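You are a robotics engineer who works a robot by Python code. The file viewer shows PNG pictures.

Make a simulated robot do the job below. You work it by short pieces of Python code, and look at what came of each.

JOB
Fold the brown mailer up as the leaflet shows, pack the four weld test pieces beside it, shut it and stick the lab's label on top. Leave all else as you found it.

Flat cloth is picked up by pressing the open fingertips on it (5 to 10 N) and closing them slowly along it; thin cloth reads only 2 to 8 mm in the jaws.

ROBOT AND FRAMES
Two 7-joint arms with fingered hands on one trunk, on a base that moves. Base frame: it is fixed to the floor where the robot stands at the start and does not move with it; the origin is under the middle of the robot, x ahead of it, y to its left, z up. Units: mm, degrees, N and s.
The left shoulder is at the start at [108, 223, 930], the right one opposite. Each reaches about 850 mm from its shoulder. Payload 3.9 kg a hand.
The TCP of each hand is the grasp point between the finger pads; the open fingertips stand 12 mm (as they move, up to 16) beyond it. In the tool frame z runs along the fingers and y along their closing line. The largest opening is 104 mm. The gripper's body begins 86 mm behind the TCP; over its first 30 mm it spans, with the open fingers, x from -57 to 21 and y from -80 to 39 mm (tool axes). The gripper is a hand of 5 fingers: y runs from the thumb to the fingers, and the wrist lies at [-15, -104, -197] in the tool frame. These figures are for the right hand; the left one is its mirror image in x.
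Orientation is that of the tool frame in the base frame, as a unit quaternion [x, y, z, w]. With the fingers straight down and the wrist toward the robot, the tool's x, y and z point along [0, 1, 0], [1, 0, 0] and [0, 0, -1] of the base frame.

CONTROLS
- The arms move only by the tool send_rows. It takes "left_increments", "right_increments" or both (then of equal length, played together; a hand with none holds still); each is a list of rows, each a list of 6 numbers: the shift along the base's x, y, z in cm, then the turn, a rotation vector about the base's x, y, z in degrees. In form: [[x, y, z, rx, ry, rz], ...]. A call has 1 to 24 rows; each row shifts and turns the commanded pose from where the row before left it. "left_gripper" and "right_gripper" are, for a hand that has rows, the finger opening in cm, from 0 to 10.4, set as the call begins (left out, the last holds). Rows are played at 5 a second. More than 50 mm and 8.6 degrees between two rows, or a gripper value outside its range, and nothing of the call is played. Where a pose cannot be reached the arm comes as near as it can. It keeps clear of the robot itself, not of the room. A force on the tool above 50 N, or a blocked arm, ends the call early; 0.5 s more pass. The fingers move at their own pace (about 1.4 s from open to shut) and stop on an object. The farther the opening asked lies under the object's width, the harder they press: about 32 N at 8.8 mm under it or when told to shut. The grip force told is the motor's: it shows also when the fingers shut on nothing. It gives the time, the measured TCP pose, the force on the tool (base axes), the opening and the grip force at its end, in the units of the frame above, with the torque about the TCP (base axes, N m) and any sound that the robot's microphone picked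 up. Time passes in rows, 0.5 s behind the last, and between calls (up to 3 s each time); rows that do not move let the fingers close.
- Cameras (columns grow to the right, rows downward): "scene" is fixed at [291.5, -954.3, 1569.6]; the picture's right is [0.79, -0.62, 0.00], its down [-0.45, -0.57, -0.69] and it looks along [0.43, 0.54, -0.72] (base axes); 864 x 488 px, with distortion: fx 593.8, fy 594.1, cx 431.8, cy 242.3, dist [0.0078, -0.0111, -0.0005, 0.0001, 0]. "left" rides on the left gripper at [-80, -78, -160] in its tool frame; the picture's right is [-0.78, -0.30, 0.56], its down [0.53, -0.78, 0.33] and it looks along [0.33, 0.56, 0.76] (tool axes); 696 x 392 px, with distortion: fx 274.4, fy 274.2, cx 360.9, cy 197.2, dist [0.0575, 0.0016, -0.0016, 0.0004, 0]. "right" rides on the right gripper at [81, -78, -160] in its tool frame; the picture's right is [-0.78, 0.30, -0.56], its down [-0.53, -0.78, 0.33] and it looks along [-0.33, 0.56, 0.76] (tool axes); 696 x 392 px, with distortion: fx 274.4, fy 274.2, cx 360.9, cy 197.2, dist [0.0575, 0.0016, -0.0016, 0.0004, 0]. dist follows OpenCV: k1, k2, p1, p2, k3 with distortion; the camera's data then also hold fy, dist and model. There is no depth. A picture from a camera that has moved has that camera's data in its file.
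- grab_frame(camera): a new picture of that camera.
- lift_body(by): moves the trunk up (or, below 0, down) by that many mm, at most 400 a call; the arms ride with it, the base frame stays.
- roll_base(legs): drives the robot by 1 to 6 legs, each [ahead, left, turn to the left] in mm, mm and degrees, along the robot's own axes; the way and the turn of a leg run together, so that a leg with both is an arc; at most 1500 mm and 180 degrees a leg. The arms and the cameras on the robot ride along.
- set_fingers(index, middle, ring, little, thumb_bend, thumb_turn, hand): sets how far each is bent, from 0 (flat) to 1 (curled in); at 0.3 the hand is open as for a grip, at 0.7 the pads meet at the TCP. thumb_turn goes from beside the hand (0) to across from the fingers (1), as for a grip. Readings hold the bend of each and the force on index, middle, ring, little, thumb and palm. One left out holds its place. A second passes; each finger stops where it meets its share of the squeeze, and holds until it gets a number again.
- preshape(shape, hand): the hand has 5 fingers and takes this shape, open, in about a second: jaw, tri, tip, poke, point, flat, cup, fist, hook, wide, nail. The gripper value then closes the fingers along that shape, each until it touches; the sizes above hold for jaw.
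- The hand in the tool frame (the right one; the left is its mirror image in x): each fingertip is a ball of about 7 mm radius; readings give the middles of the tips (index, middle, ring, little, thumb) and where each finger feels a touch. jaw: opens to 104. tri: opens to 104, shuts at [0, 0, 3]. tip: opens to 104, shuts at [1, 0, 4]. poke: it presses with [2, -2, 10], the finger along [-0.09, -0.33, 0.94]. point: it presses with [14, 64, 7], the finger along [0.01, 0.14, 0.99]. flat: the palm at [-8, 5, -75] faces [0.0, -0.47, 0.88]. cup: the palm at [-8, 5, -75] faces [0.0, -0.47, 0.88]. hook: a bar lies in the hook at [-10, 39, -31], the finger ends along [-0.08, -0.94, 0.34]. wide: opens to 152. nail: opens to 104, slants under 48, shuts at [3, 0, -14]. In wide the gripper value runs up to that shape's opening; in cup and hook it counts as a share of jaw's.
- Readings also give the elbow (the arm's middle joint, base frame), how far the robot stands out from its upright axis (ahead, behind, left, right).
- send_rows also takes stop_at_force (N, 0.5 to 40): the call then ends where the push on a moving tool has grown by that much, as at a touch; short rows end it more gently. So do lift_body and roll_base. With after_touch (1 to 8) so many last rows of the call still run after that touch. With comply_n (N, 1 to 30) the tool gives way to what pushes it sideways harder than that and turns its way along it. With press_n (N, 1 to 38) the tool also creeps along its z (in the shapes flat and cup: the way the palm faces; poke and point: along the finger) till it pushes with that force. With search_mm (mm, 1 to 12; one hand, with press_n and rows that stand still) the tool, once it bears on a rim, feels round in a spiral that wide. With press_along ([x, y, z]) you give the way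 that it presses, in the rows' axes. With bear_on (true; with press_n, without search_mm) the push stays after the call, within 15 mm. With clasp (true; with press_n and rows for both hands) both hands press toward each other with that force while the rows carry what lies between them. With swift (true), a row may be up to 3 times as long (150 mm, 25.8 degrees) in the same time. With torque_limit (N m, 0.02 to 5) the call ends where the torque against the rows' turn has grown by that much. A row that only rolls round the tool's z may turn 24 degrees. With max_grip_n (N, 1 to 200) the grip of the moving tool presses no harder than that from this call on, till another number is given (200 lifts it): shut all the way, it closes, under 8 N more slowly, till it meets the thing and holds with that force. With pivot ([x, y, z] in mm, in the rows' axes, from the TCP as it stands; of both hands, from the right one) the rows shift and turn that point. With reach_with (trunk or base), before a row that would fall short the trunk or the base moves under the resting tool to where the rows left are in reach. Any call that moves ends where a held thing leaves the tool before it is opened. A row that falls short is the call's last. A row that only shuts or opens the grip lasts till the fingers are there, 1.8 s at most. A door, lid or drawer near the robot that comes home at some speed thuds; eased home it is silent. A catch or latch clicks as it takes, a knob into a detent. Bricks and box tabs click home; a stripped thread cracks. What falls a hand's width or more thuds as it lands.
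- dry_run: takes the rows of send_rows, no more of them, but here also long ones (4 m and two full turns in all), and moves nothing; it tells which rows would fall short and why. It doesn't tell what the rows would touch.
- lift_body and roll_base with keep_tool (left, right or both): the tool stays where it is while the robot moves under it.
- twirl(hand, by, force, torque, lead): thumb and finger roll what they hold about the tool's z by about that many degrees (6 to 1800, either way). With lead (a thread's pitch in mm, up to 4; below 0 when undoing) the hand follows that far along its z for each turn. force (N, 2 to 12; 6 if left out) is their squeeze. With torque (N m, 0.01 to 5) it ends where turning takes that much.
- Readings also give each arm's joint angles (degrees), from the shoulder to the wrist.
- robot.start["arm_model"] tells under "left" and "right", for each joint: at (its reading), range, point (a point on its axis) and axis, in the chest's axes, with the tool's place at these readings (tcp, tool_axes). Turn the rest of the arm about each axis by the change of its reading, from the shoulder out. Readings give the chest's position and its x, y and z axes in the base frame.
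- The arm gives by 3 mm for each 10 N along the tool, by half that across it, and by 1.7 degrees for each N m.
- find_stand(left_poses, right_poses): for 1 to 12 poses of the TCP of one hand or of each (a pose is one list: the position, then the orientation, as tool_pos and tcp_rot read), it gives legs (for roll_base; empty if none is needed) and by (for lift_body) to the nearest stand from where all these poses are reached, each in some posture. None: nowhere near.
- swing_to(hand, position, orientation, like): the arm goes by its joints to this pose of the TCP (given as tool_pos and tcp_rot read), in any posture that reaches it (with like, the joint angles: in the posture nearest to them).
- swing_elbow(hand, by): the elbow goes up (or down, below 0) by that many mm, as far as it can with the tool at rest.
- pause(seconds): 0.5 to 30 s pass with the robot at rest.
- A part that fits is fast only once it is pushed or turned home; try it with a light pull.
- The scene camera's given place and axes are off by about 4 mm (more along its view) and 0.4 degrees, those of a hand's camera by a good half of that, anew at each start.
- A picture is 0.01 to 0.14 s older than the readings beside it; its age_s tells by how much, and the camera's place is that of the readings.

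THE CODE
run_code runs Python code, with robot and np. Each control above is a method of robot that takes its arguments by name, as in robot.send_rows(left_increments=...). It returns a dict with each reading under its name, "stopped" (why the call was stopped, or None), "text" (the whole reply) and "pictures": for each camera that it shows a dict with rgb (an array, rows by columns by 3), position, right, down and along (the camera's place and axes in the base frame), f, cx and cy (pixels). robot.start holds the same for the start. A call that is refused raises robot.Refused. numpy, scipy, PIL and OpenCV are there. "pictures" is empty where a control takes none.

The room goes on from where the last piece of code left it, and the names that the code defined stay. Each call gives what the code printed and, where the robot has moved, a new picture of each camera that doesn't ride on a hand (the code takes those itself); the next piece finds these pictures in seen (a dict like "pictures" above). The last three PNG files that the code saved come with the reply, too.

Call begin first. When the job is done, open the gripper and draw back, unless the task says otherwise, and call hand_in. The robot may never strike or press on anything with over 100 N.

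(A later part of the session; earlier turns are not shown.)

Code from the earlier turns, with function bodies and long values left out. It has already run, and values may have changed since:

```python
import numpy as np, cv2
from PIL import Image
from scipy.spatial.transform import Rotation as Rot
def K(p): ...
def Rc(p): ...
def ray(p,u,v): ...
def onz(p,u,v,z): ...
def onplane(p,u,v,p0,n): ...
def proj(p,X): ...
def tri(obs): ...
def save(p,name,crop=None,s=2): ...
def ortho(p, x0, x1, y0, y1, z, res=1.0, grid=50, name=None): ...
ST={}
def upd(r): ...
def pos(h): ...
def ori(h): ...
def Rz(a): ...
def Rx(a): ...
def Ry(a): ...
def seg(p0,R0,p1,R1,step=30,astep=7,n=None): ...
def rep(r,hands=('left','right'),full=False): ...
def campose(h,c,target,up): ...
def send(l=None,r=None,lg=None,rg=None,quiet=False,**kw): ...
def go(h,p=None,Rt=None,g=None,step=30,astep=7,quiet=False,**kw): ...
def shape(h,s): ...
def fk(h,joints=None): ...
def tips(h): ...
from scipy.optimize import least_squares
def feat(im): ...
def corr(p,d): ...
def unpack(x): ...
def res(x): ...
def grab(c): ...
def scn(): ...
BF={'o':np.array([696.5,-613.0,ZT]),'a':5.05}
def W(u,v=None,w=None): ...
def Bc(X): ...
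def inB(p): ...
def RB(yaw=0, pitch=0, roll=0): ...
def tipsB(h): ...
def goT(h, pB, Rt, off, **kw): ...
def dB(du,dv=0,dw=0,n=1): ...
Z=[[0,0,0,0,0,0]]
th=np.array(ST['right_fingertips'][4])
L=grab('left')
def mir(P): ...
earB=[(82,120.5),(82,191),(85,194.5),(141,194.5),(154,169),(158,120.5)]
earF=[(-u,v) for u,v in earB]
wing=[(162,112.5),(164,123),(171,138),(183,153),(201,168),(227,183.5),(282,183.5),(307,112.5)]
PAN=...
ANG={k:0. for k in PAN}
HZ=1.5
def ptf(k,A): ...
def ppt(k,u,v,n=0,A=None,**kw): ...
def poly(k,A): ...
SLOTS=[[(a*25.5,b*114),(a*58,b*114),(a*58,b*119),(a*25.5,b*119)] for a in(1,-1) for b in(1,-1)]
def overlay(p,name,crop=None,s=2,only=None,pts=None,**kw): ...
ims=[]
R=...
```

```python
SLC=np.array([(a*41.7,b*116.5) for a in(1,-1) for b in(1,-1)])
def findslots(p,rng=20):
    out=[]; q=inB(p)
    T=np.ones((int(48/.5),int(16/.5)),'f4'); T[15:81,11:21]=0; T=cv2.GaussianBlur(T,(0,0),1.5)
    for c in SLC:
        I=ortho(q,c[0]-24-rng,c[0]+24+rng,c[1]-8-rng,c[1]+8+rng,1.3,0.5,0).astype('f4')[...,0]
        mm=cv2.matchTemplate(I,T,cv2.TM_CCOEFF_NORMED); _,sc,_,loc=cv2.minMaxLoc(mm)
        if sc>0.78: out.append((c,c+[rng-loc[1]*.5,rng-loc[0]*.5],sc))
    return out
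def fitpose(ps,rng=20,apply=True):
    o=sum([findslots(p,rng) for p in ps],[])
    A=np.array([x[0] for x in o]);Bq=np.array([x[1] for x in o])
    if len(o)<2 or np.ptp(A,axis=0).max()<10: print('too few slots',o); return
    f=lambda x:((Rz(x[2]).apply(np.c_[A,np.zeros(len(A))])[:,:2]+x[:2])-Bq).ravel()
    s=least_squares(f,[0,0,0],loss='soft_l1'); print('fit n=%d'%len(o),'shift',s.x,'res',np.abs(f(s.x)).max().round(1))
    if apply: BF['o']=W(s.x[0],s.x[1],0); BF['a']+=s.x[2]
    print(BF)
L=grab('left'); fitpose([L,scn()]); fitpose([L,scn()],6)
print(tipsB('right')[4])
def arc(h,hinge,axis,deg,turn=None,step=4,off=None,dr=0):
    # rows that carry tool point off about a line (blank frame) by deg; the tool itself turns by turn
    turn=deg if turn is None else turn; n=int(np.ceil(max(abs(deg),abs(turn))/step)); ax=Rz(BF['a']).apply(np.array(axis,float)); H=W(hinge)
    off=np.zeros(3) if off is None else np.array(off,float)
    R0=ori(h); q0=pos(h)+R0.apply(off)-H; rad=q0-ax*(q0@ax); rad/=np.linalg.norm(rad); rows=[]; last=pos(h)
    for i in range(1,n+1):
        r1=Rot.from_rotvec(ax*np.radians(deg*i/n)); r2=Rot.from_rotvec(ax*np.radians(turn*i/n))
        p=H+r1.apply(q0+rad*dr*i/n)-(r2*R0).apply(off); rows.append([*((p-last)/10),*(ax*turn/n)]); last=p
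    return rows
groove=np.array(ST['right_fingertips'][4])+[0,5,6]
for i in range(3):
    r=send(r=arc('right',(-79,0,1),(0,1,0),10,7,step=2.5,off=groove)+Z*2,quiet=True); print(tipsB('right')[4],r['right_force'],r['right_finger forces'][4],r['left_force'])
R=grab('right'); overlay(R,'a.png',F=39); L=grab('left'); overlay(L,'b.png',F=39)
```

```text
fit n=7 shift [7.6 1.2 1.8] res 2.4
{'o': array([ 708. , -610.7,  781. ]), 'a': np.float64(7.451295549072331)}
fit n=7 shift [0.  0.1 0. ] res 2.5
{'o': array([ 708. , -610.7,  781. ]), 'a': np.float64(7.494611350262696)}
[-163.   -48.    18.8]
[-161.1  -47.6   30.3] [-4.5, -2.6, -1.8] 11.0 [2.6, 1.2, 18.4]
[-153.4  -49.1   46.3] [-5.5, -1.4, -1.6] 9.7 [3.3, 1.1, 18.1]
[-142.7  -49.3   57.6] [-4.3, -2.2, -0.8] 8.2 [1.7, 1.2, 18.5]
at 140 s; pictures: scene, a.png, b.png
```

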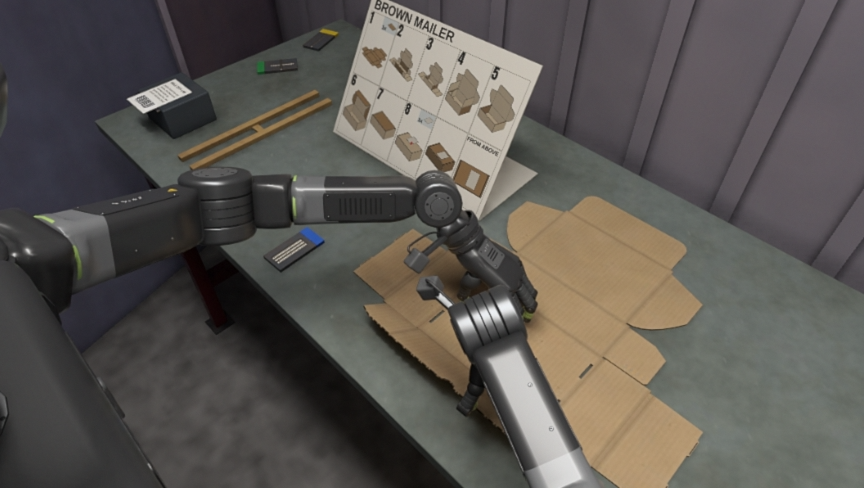

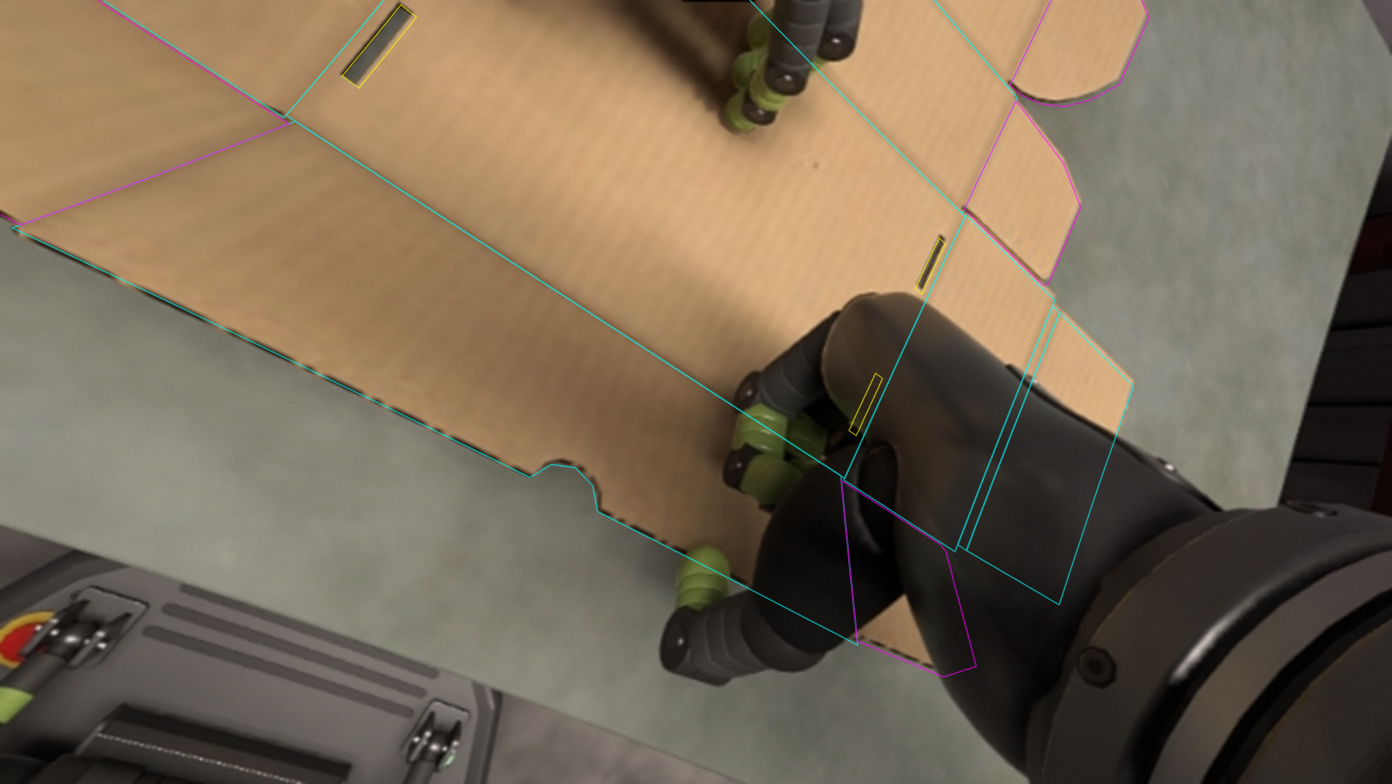

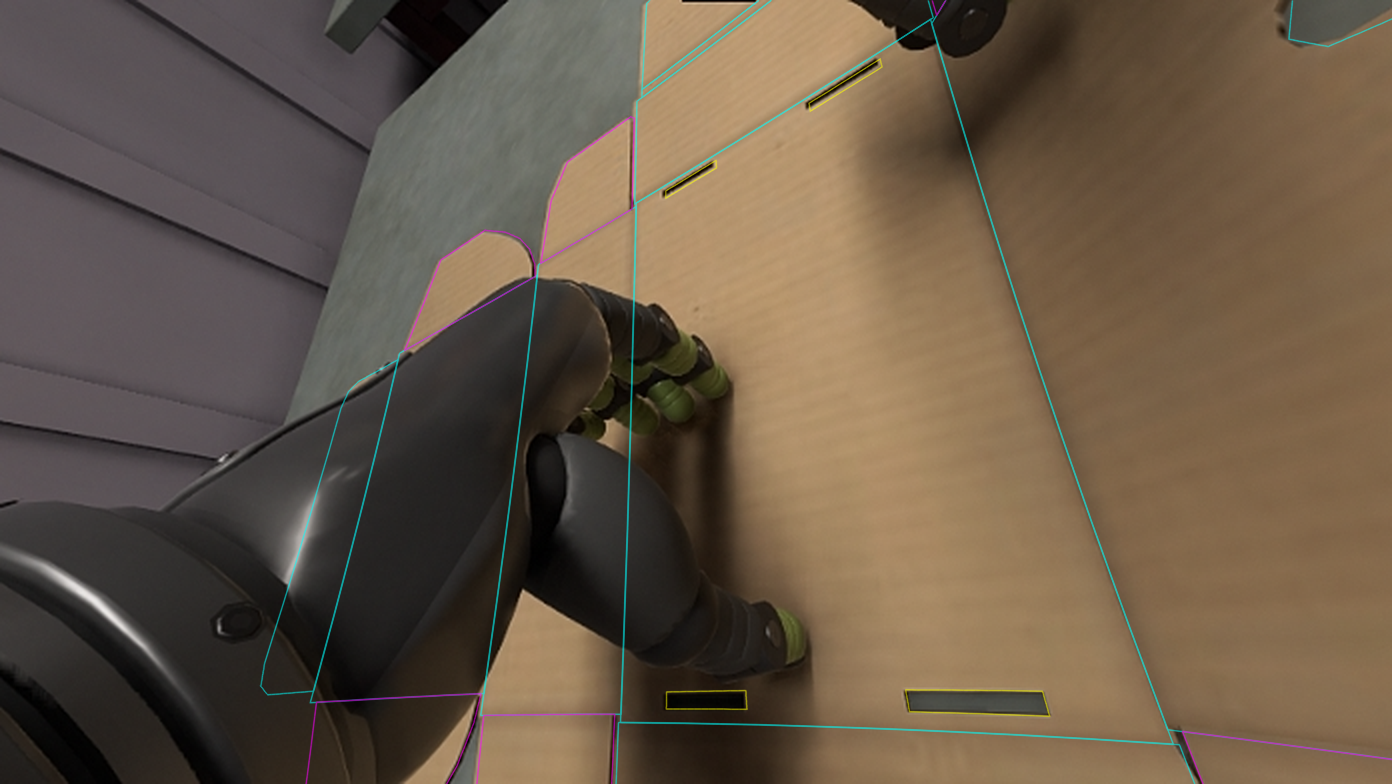

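```python
r=send(r=dB(-14,0,9,4)+Z*3); 
def angfrom(p,k,uvflat,px,key=None,rng=(-30,200)):
    # angle of hinge key that puts flat point uvflat of panel k on pixel px
    key=key or k; aa=np.arange(*rng,0.5); e=[np.linalg.norm(proj(p,W(ppt(k,*uvflat,**{key:a})))[0]-px) for a in aa]; i=int(np.argmin(e)); return aa[i],round(e[i],1)
R=grab('right'); overlay(R,'a.png',F=20); overlay(scn(),'b.png',(330,180,730,488),3,F=20)
```

```text
t=142 stopped=None
  right pos [ 584.  -675.6  825.1] F [ 1.  -0.7 -0.1] gap 23.5 gf 0.1 ff [0.0, 0.0, 0.1, 0.1, 0.0, 0.0]
  TEXT: right joints allow a turn about the tool's z of: [140.0, -160.0] | stops so far: 1
at 142 s; pictures: scene, a.png, b.png
```

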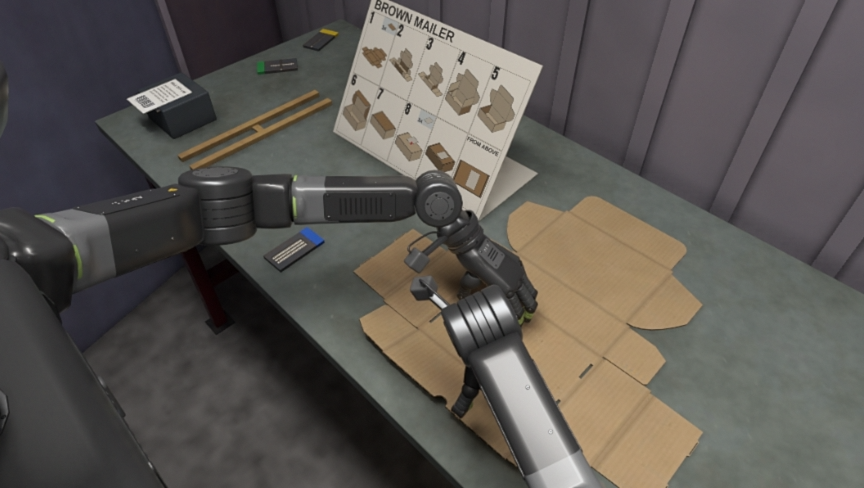

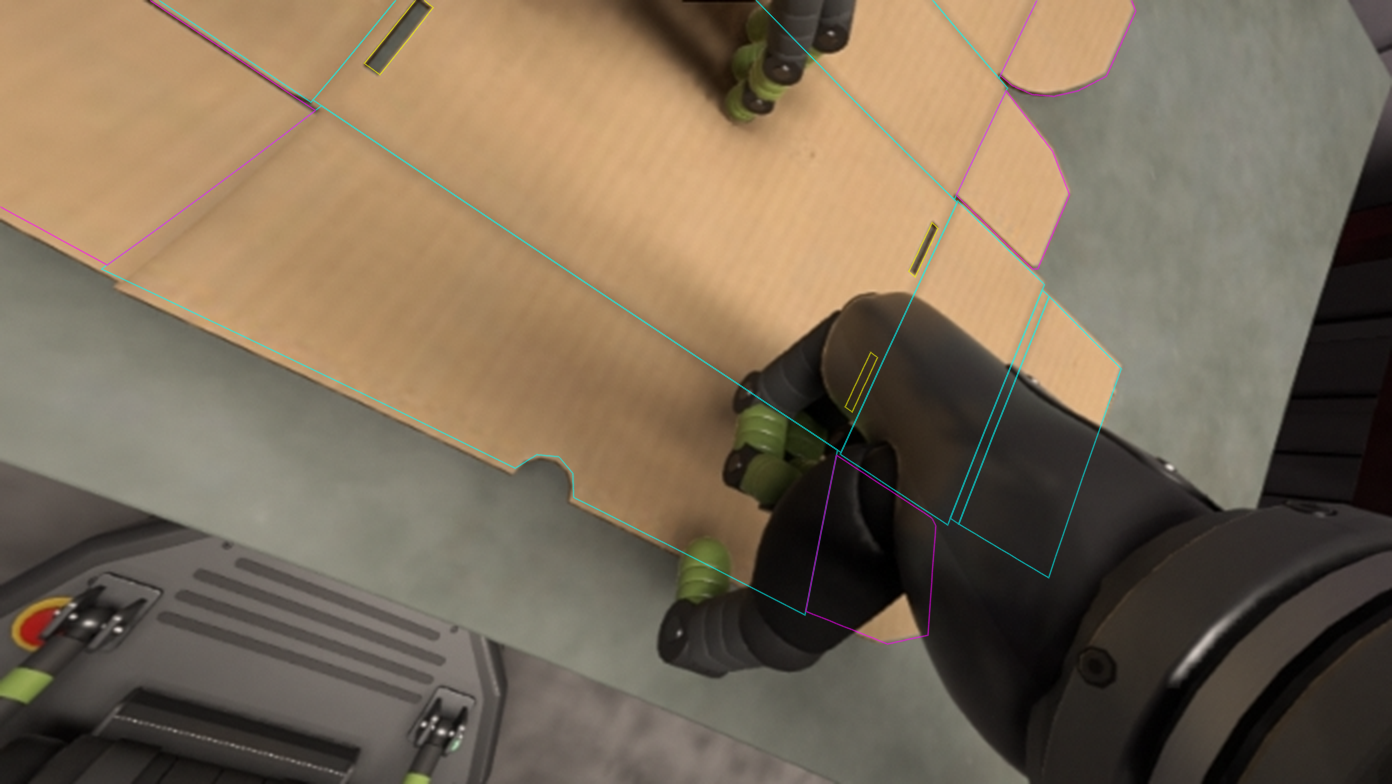

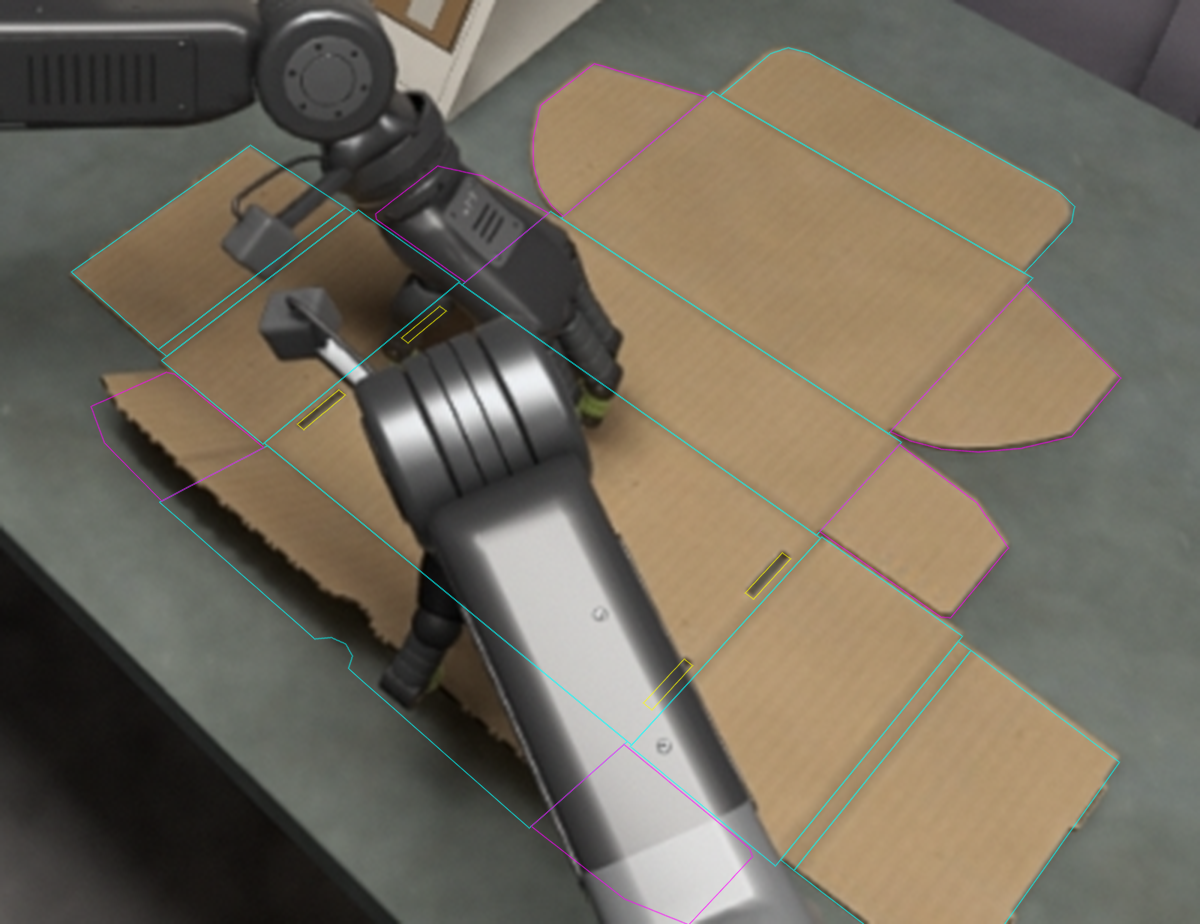

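```python
def scn(): return grab('scene')
ANG['F']=angfrom(R,'F',(-159.5,120.5),np.array([114,288])/2)[0]; print(ANG['F'])
goT('right',[-200,-70,70],RB(0,10),th,quiet=True)
r=upd(robot.set_fingers(index=0.0,middle=0.0,ring=0.0,little=0.0,hand='right')); print(r['right_fingertips'])
send(l=dB(0,0,25,3),quiet=True)
go('left',W(105,45,35),RB(-92),g=8.0); print(tipsB('left'))
def hold(h,f=12,down=30):
    r=send(**{h[0]:dB(0,0,-down,int(down/2))},stop_at_force=2.5,quiet=True)
    if not r['stopped']: print('NO TOUCH')
    r=send(**{h[0]:Z*6},press_n=f,bear_on=True,press_along=[0,0,-1]); print(tipsB(h)); return r
hold('left',14)
L=grab('left'); S=scn(); fitpose([L,S]); overlay(L,'a.png'); R=grab('right'); overlay(R,'b.png')
```

```text
12.5
[[5.7, 7.7, -16.7], [-9.1, 16.0, -15.7], [-27.3, 6.4, -23.1], [-40.0, 3.2, -35.1], [1.1, -28.4, -15.1]]
t=148 stopped=None
  left pos [ 771.8 -552.8  811.4] F [-0.3 -1.1 -0.3] gap 81.5 gf 0.1 ff [0.1, 0.0, 0.1, 0.0, 0.1, 0.0]
  TEXT: left hand out of reach, approached as far as the arm can: row 2 (row 2: the arm is stretched; short by 4.0 mm and 1.0 degrees) | left joints allow a turn about the tool's z of: [0.0, -140.0] | stops so far: 1
[[ 68.8   1.8  26.2]
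 [ 85.7   3.6  26.5]
 [103.    3.3  30.1]
 [117.6   5.7  45.3]
 [ 66.1  97.7  27.2]]
t=151 stopped=None
  left pos [ 769.2 -554.8  794.1] F [-1.4  1.2  8.6] gap 79.2 gf 0.0 ff [0.0, 7.3, 0.0, 0.0, 2.0, 0.0]
  TEXT: left hand out of reach, approached as far as the arm can: row 1 (row 1: the arm is stretched; short by 0.0 mm and 0.0 degrees) | left joints allow a turn about the tool's z of: [0.0, 0.0] | stops so far: 1
[[ 67.4   0.8  10.1]
 [ 83.5   2.3  10.8]
 [100.3   1.7  13.5]
 [114.8   4.3  28.7]
 [ 63.2  95.7   9. ]]
fit n=7 shift [0.7 0.1 0.4] res 1.4
{'o': array([ 708.7, -610.5,  781. ]), 'a': np.float64(7.892916089955518)}
at 151 s; pictures: scene, a.png, b.png
```

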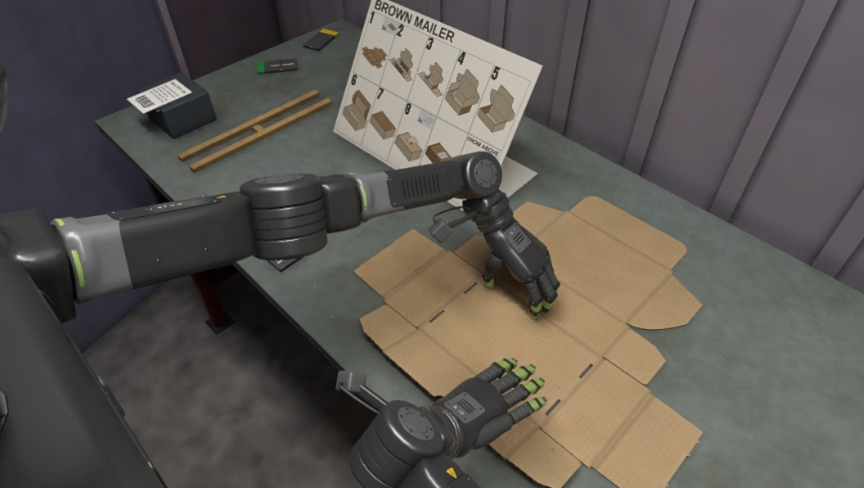

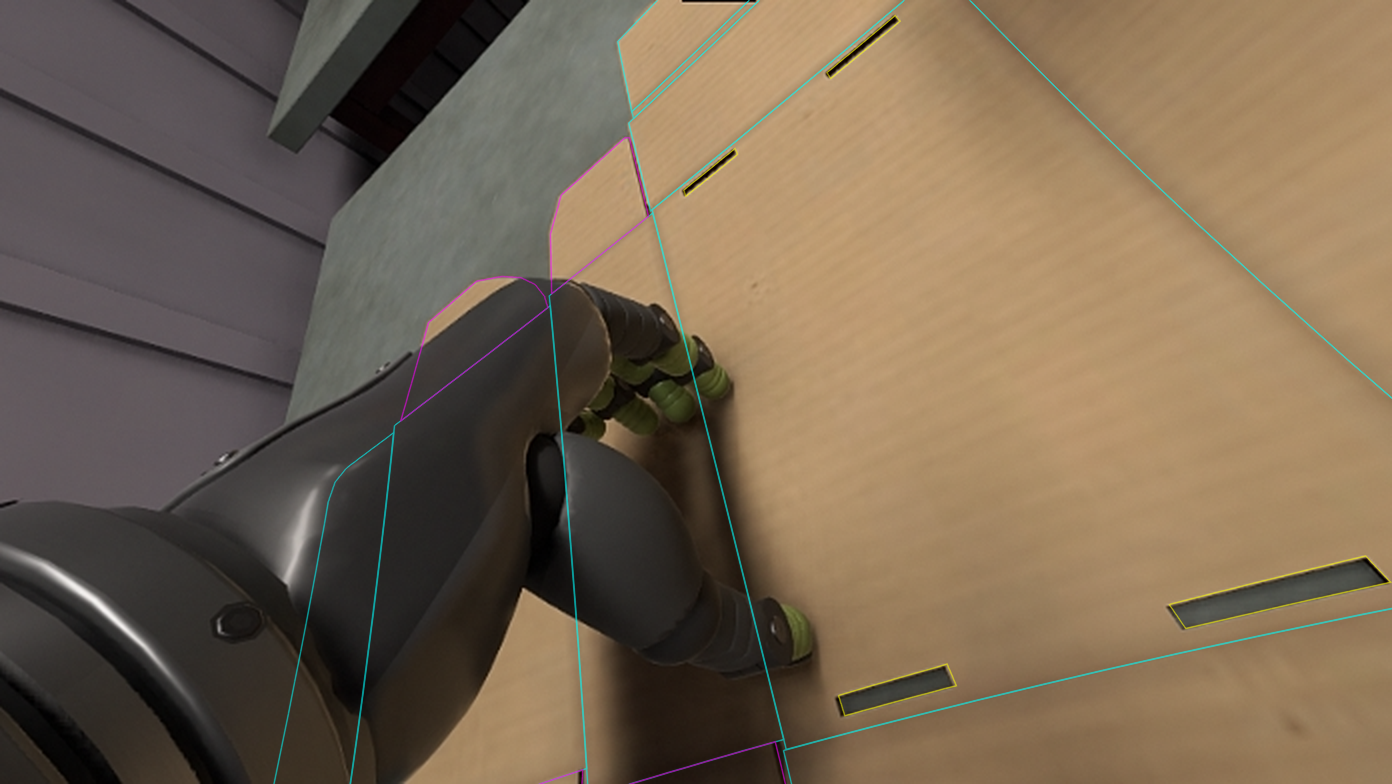

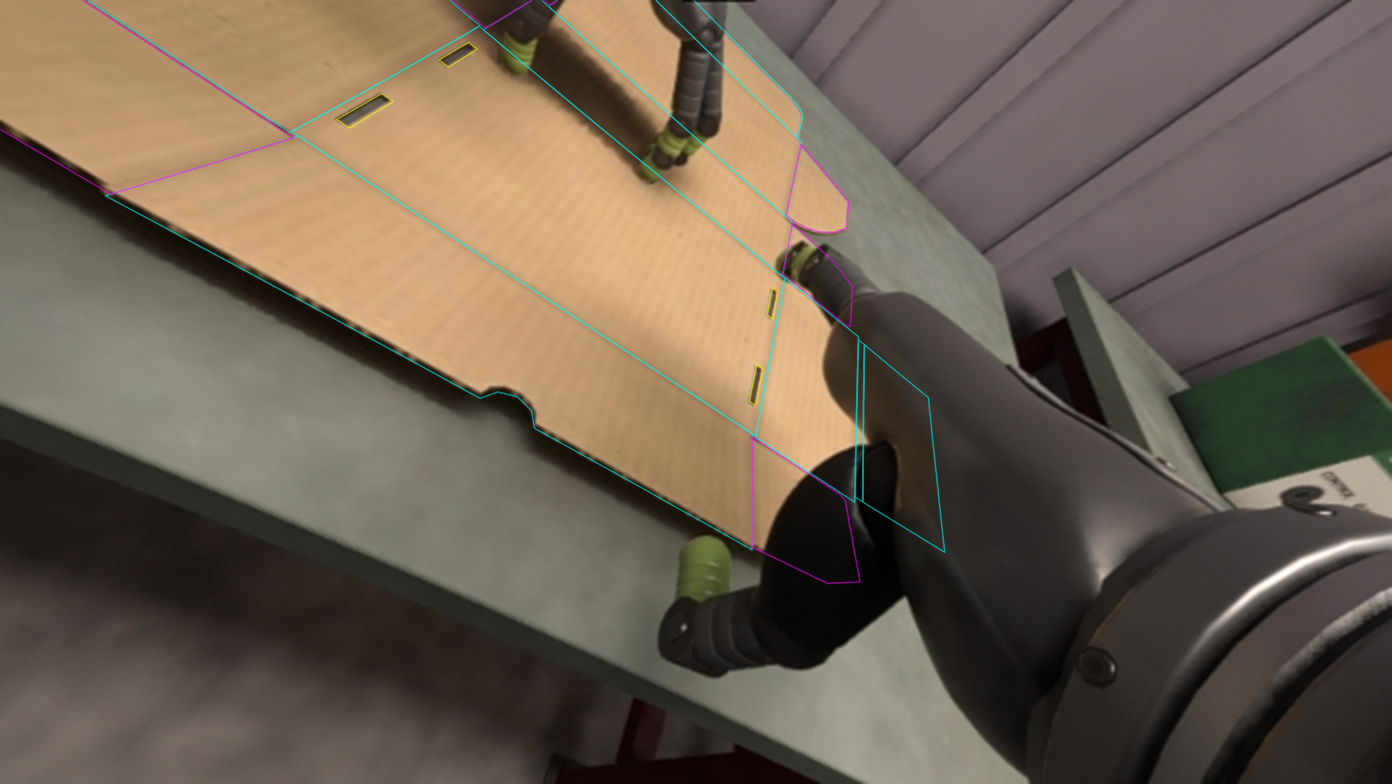

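```python
r=send(l=dB(-85,0,0,17)+Z,press_n=8,press_along=[0,0,-1])
send(l=dB(0,0,30,3),quiet=True)
BF['o']=W(-85,0,0)
L=grab('left'); S=scn(); fitpose([L,S],25); overlay(S,'a.png',(300,180,730,488),3)
go('left',W(0,200,150),RB(-60),quiet=True)
p,Rt=campose('left',np.array([520,-330,960.]),[300,-700,800],np.array([0,0,1.]))
print(p,Rt.as_matrix().T.round(2).tolist())
print(robot.dry_run(left_increments=seg(pos('left'),ori('left'),p,Rt,50,8))['text'])
print(ST['stands out'],ST['chest position'],ST['chest axes'])
```

```text
t=155 stopped=None
  left pos [ 685.1 -566.5  793.6] F [ 2.4 -0.6  8.3] gap 80.2 gf 0.1 ff [0.1, 4.4, 0.0, 0.0, 4.0, 0.1]
  TEXT: left joints allow a turn about the tool's z of: [40.0, -190.0] | stops so far: 1
fit n=4 shift [0.  0.5 0. ] res 0.5
{'o': array([ 624.4, -621.7,  781. ]), 'a': np.float64(7.892916089955518)}
[ 431.5 -472.4  860.5] [[0.6, -0.51, -0.62], [-0.15, -0.83, 0.53], [-0.78, -0.23, -0.58]]
every row is in reach
left fingertips at the last pose, as now bent (base frame): [[419.0, -510.0, 888.0], [428.0, -519.0, 877.0], [442.0, -528.0, 869.0], [462.0, -532.0, 868.0], [437.0, -434.0, 833.0]]
[541.0, 381.0, 562.0, 478.0] [134.2, -652.7, 1161.3] [[0.9939, 0.0974, -0.0507], [-0.0976, 0.9952, -0.0004], [0.0504, 0.0054, 0.9987]]
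at 159 s; pictures: scene, a.png
```

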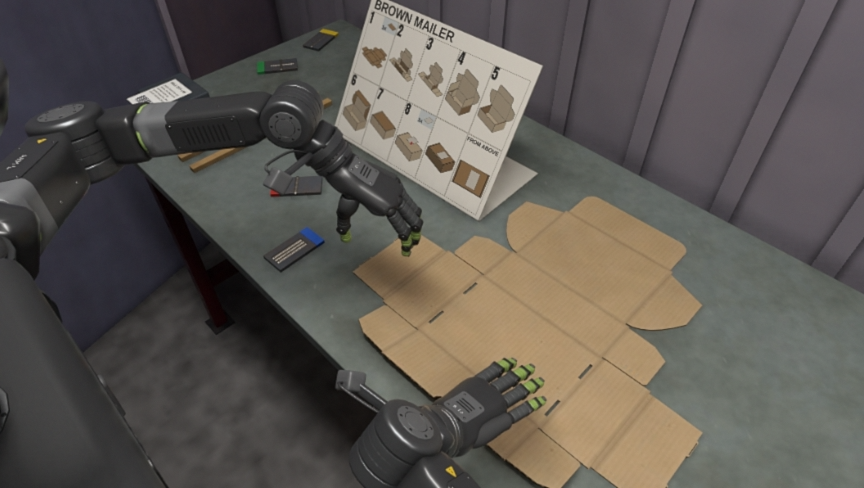

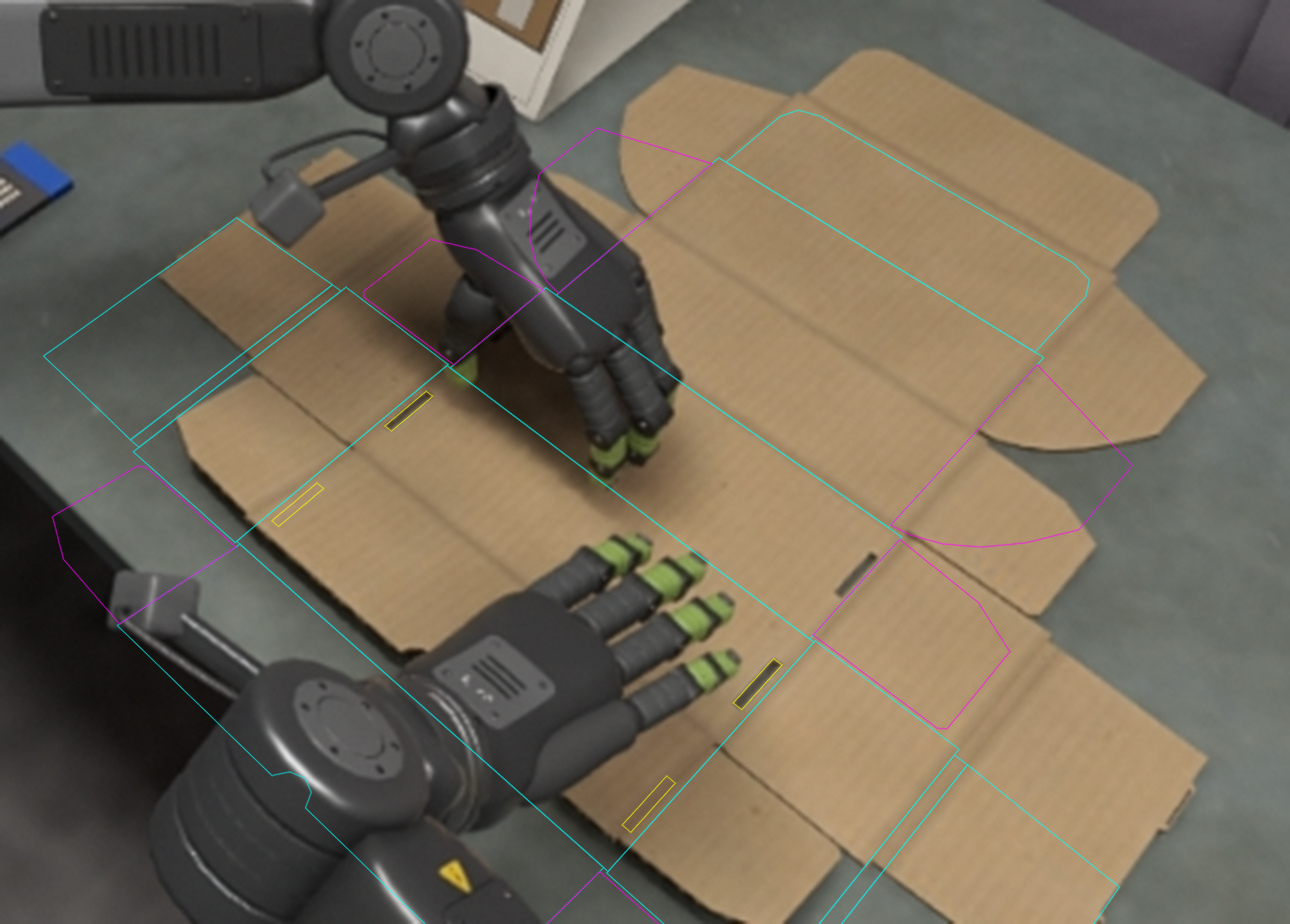

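```python
BF['o']=W(85,-0.5,0); fitpose([scn()],10)
go('left',p,Rt); L=grab('left'); save(L,'a.png')
go('left',W(-60,230,150),RB(-45),quiet=True)
def fing(h,i=None,m=None,r=None,l=None,tb=None,tt=None,wait=0.6):
    a={k:v for k,v in dict(index=i,middle=m,ring=r,little=l,thumb_bend=tb,thumb_turn=tt).items() if v is not None}
    upd(robot.set_fingers(hand=h,**a)); res=upd(robot.pause(seconds=wait)); print(h,'bend',res[h+'_bend'],'tips',res[h+'_fingertips']); return res
fing('left',0.15,0.15,0.15,0.15,0.1,0.0)
R=grab('right'); save(R,'b.png')
```

```text
fit n=4 shift [-1.6  0.6 -0.1] res 0.3
{'o': array([ 707. , -610.1,  781. ]), 'a': np.float64(7.819032892062739)}
t=162 stopped=None
  left pos [ 431.8 -473.4  859.6] F [-1.2 -0.3  0.5] gap 79.7 gf 0.0 ff [0.0, 0.0, 0.1, 0.0, 0.0, 0.0]
  TEXT: left joints allow a turn about the tool's z of: [30.0, -250.0] | stops so far: 1
left bend [0.15, 0.15, 0.15, 0.14, 0.11, 0.14] tips [[-9.2, 79.2, -7.6], [11.0, 83.8, -3.1], [30.1, 80.9, -9.1], [47.5, 68.1, -26.9], [-104.2, -50.5, -72.4]]
at 167 s; pictures: scene, a.png, b.png
```

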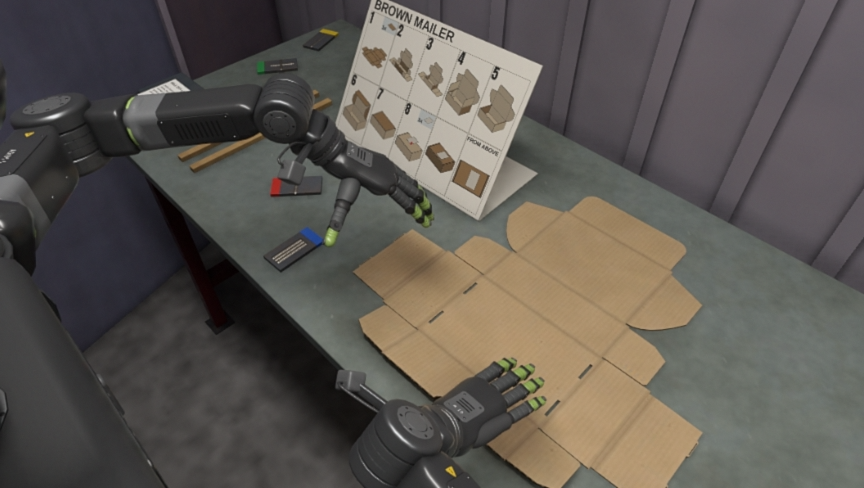

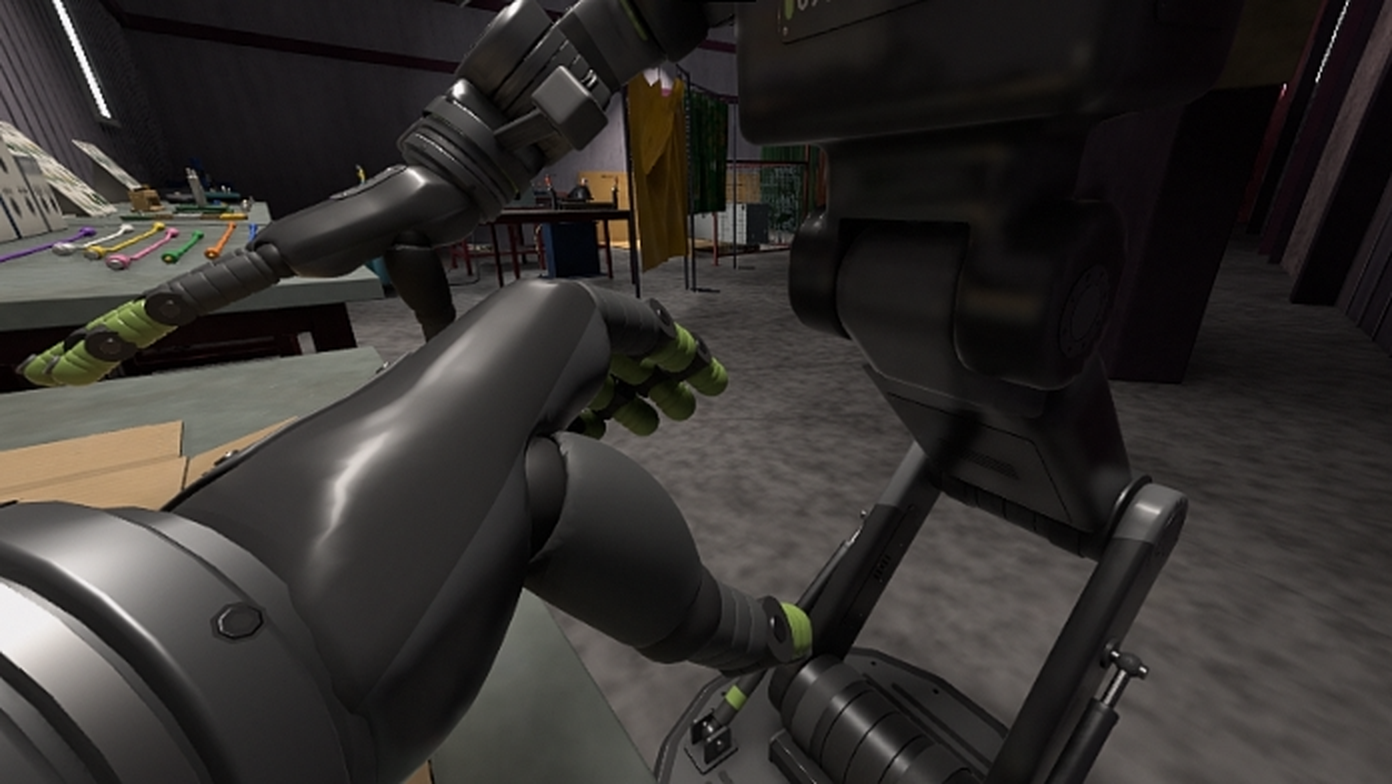

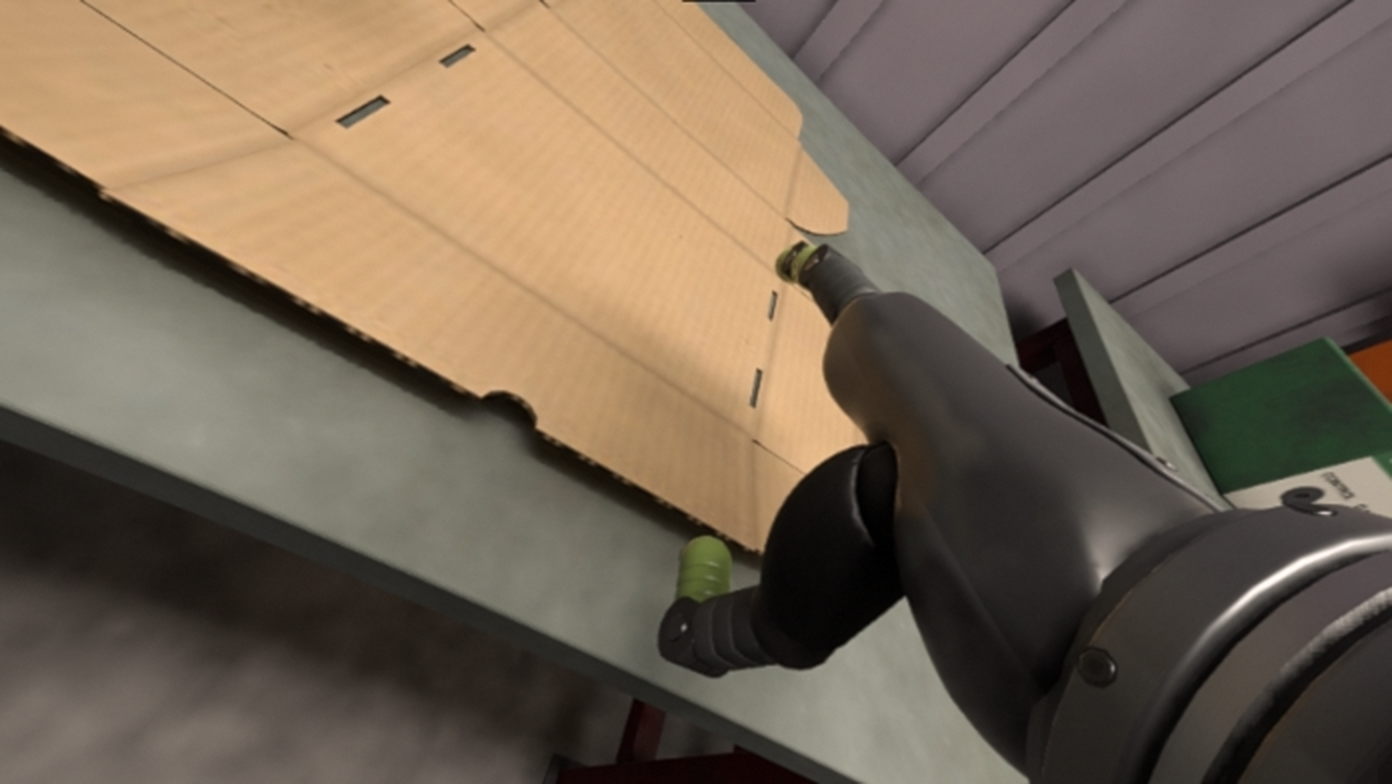

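```python
r=upd(robot.roll_base(legs=[[80,15,1.5]],keep_tool='both')); rep(r,full=True); print(ST['robot x, y, heading'])
def padshape(h): return fing(h,0.15,0.11,0.16,0.1,0.8,0.9,wait=1.0)
padshape('left')
def tipoff(h,i): return np.array(ST[h+'_fingertips'][i],float)
goT('left',[30,0,30],RB(-45),tipoff('left',1))
hold('left',8)
r=send(l=dB(-80,0,0,16)+Z,press_n=8,press_along=[0,0,-1])
S=scn(); BF['o']=W(-70,0,0); fitpose([S],25); overlay(S,'a.png',(300,180,730,488),3); L=grab('left'); overlay(L,'b.png')
```

```text
t=170 stopped=None
  left pos [ 616.1 -391.9  931.7] F [ 0.8 -0.6  0. ] gap 160.3 gf 0.1 ff [0.0, 0.0, 0.1, 0.1, 0.0, 0.1]
    q [0.894, 0.449, -0.004, 0.0] elbow [324.0, -106.4, 1099.7] joints [67.4, 63.4, -65.5, 120.6, 74.0, -60.6, 12.4]
  right pos [ 547.8 -703.7  839.5] F [0.2 0.  1. ] gap 109.9 gf 0.1 ff [0.0, 0.1, 0.0, 0.0, 0.0, 0.0]
    q [0.658, 0.748, 0.068, 0.059] elbow [465.6, -1030.9, 979.1] joints [47.8, 42.0, -85.8, 143.0, 0.5, -100.5, 86.7]
  TEXT: stops so far: 1 | cut short: leg 1
[208.5, -630.6, 6.8]
left bend [0.15, 0.11, 0.16, 0.09, 0.91, 0.23] tips [[-9.2, 79.2, -7.6], [11.9, 90.7, -7.4], [29.7, 79.0, -8.4], [49.9, 70.9, -29.9], [-57.7, 13.7, -22.6]]
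t=174 stopped=None
  left pos [ 656.8 -560.2  802.4] F [-0.3  0.  -0.3] gap 69.1 gf 0.1 ff [0.0, 0.1, 0.1, 0.1, 0.0, 0.1]
  TEXT: left joints allow a turn about the tool's z of: [180.0, -80.0] | stops so far: 1
t=179 stopped=None
  left pos [ 658.2 -560.6  778.5] F [-0.7  1.6  6.7] gap 68.6 gf 3.6 ff [0.0, 6.7, 0.4, 0.0, 0.0, 0.0]
  TEXT: left joints allow a turn about the tool's z of: [180.0, -90.0] | stops so far: 1
[[  8.4  -7.6   8.5]
 [ 30.6  -0.6   5.7]
 [ 34.8  20.6   7.5]
 [ 43.3  41.2  29.2]
 [-73.3   2.1  23.7]]
t=183 stopped=None
  left pos [ 580.7 -573.6  777.1] F [3.  0.9 8.6] gap 82.8 gf 3.8 ff [0.5, 4.5, 1.7, 0.0, 2.0, 0.0]
  TEXT: left joints allow a turn about the tool's z of: [200.0, -70.0] | stops so far: 1
too few slots []
at 183 s; pictures: scene, a.png, b.png
```

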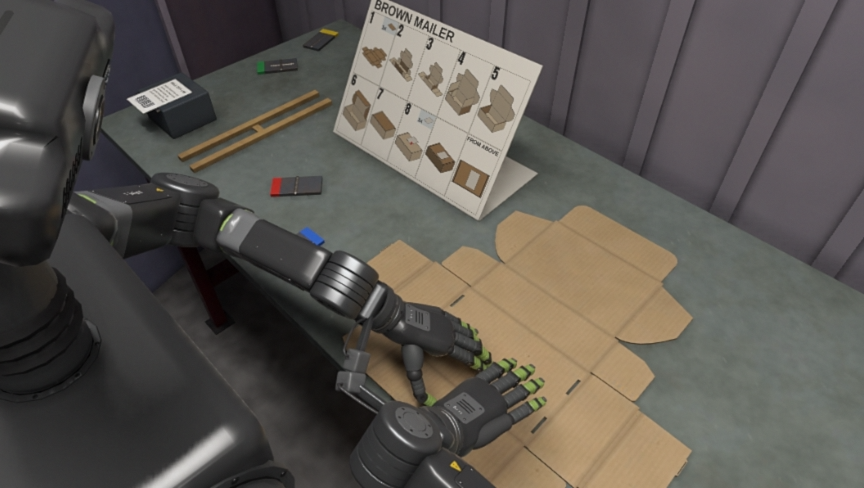

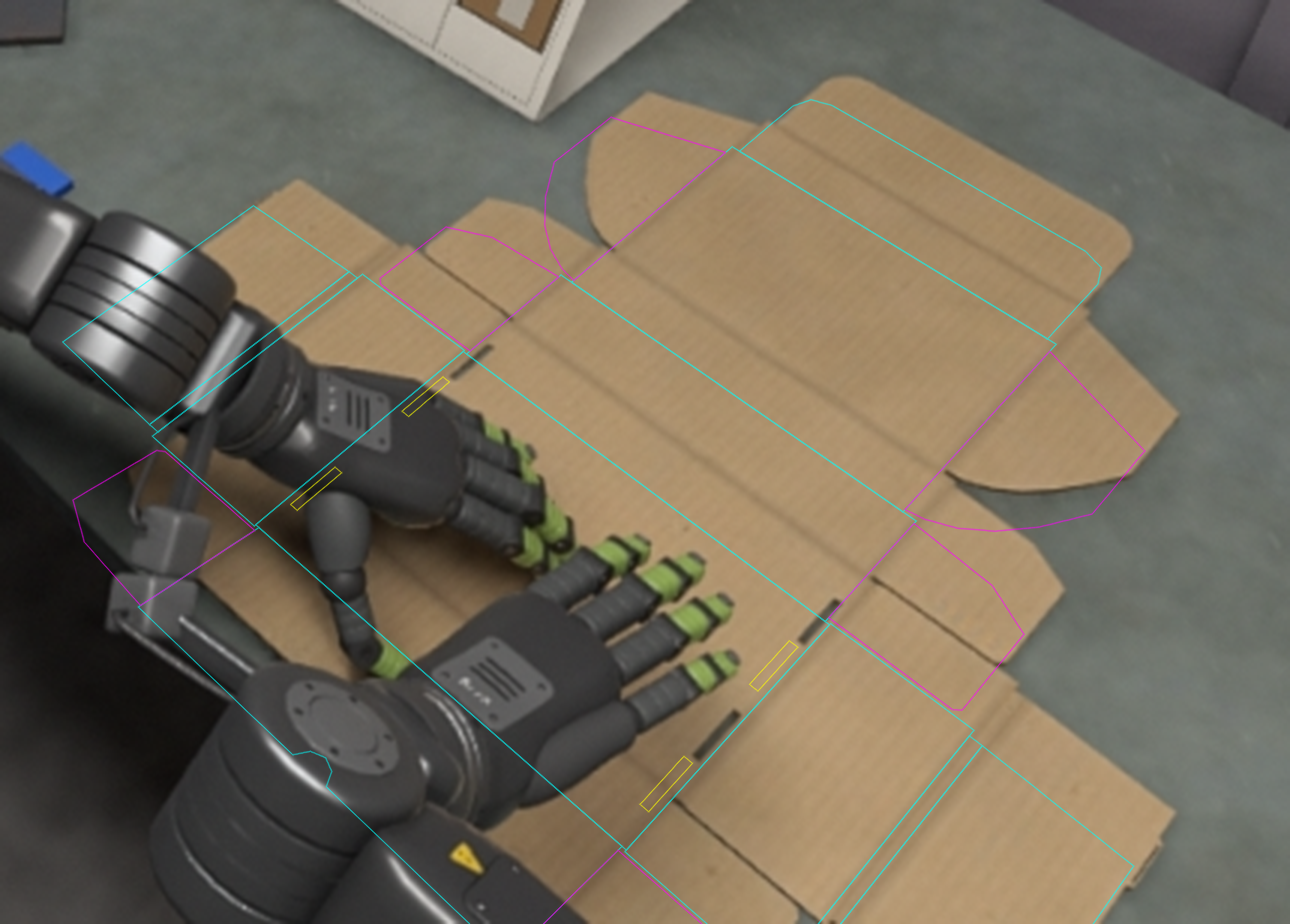

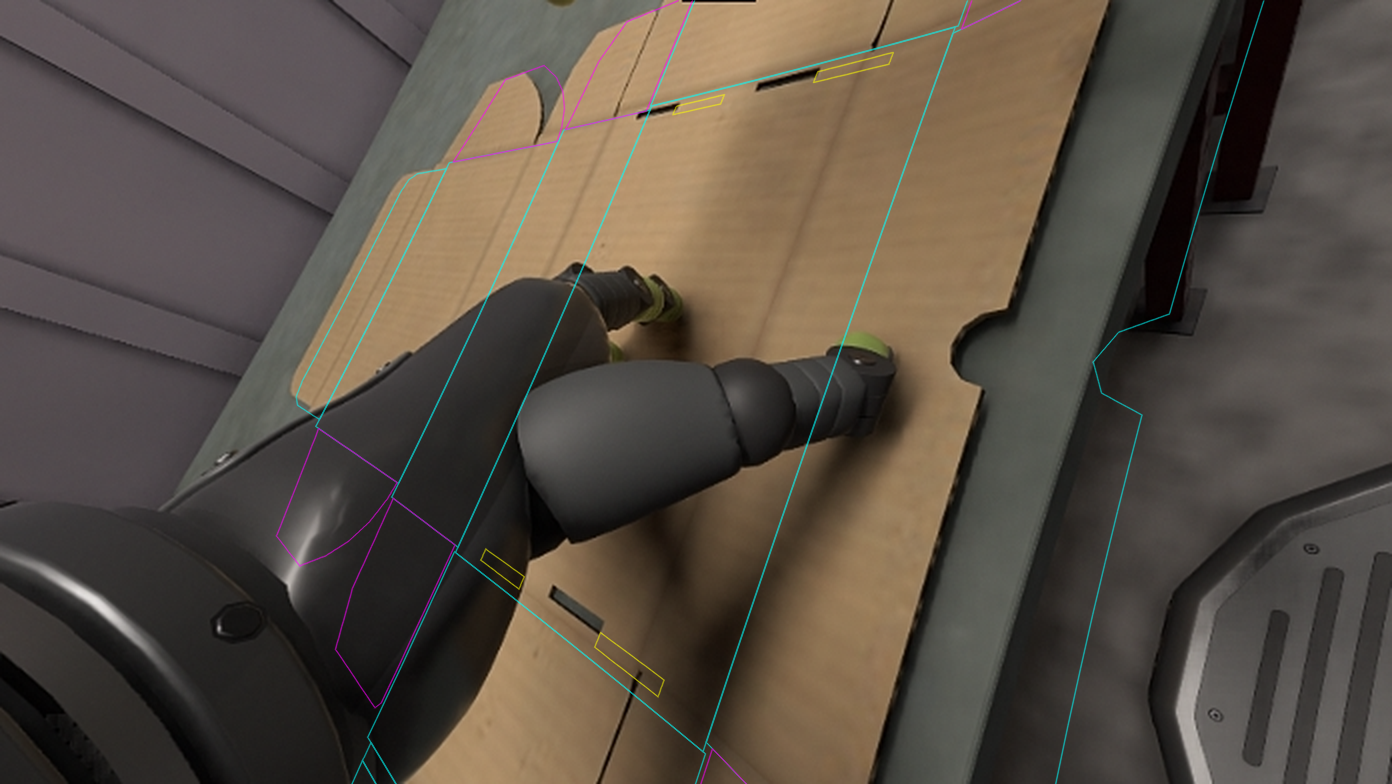

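```python
send(l=dB(0,0,40,4),quiet=True)
BF['o']=W(36,0,0)
def chk(h,p,Rt):
    t=robot.dry_run(**{h+'_increments':[[float(x) for x in r] for r in seg(pos(h),ori(h),np.array(p,float),Rt,n=min(24,len(seg(pos(h),ori(h),np.array(p,float),Rt,30,7))))]})['text']
    return t
_go=go
def go(h,p=None,Rt=None,force=False,**kw):
    p=pos(h) if p is None else np.array(p,float); Rt=ori(h) if Rt is None else Rt
    t=chk(h,p,Rt)
    if not t.startswith('every row is in reach') and not force: raise RuntimeError(t)
    res=_go(h,p,Rt,**kw)
    if 'leant' in res['text'] or (res['stopped'] and 'stop_at_force' not in kw): raise RuntimeError(res['text'].split('\n')[-3:])
    return res
goT('left',[0,110,90],RB(-70),tipoff('left',1),quiet=True)
shape('left','poke'); robot.pause(seconds=1); fing('left',0.15,0.11,0.16,0.1,wait=1.2)
S=scn(); L=grab('left'); fitpose([S,L],15); overlay(S,'a.png',(300,180,730,488),3); overlay(L,'b.png'); R=grab('right'); overlay(R,'c.png')
```

```text
left bend [0.76, 0.28, 0.38, 0.47, 1.0, 0.86] tips [[-4.8, -13.3, -3.7], [11.0, 64.3, -3.1], [27.7, 51.2, -6.9], [45.3, 41.9, -21.7], [-16.0, 4.9, -39.1]]
fit n=7 shift [-0.8 -3.   0.1] res 2.1
{'o': array([ 672.9, -617.8,  781. ]), 'a': np.float64(7.915337792124721)}
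at 191 s; pictures: scene, a.png, b.png, c.png
```

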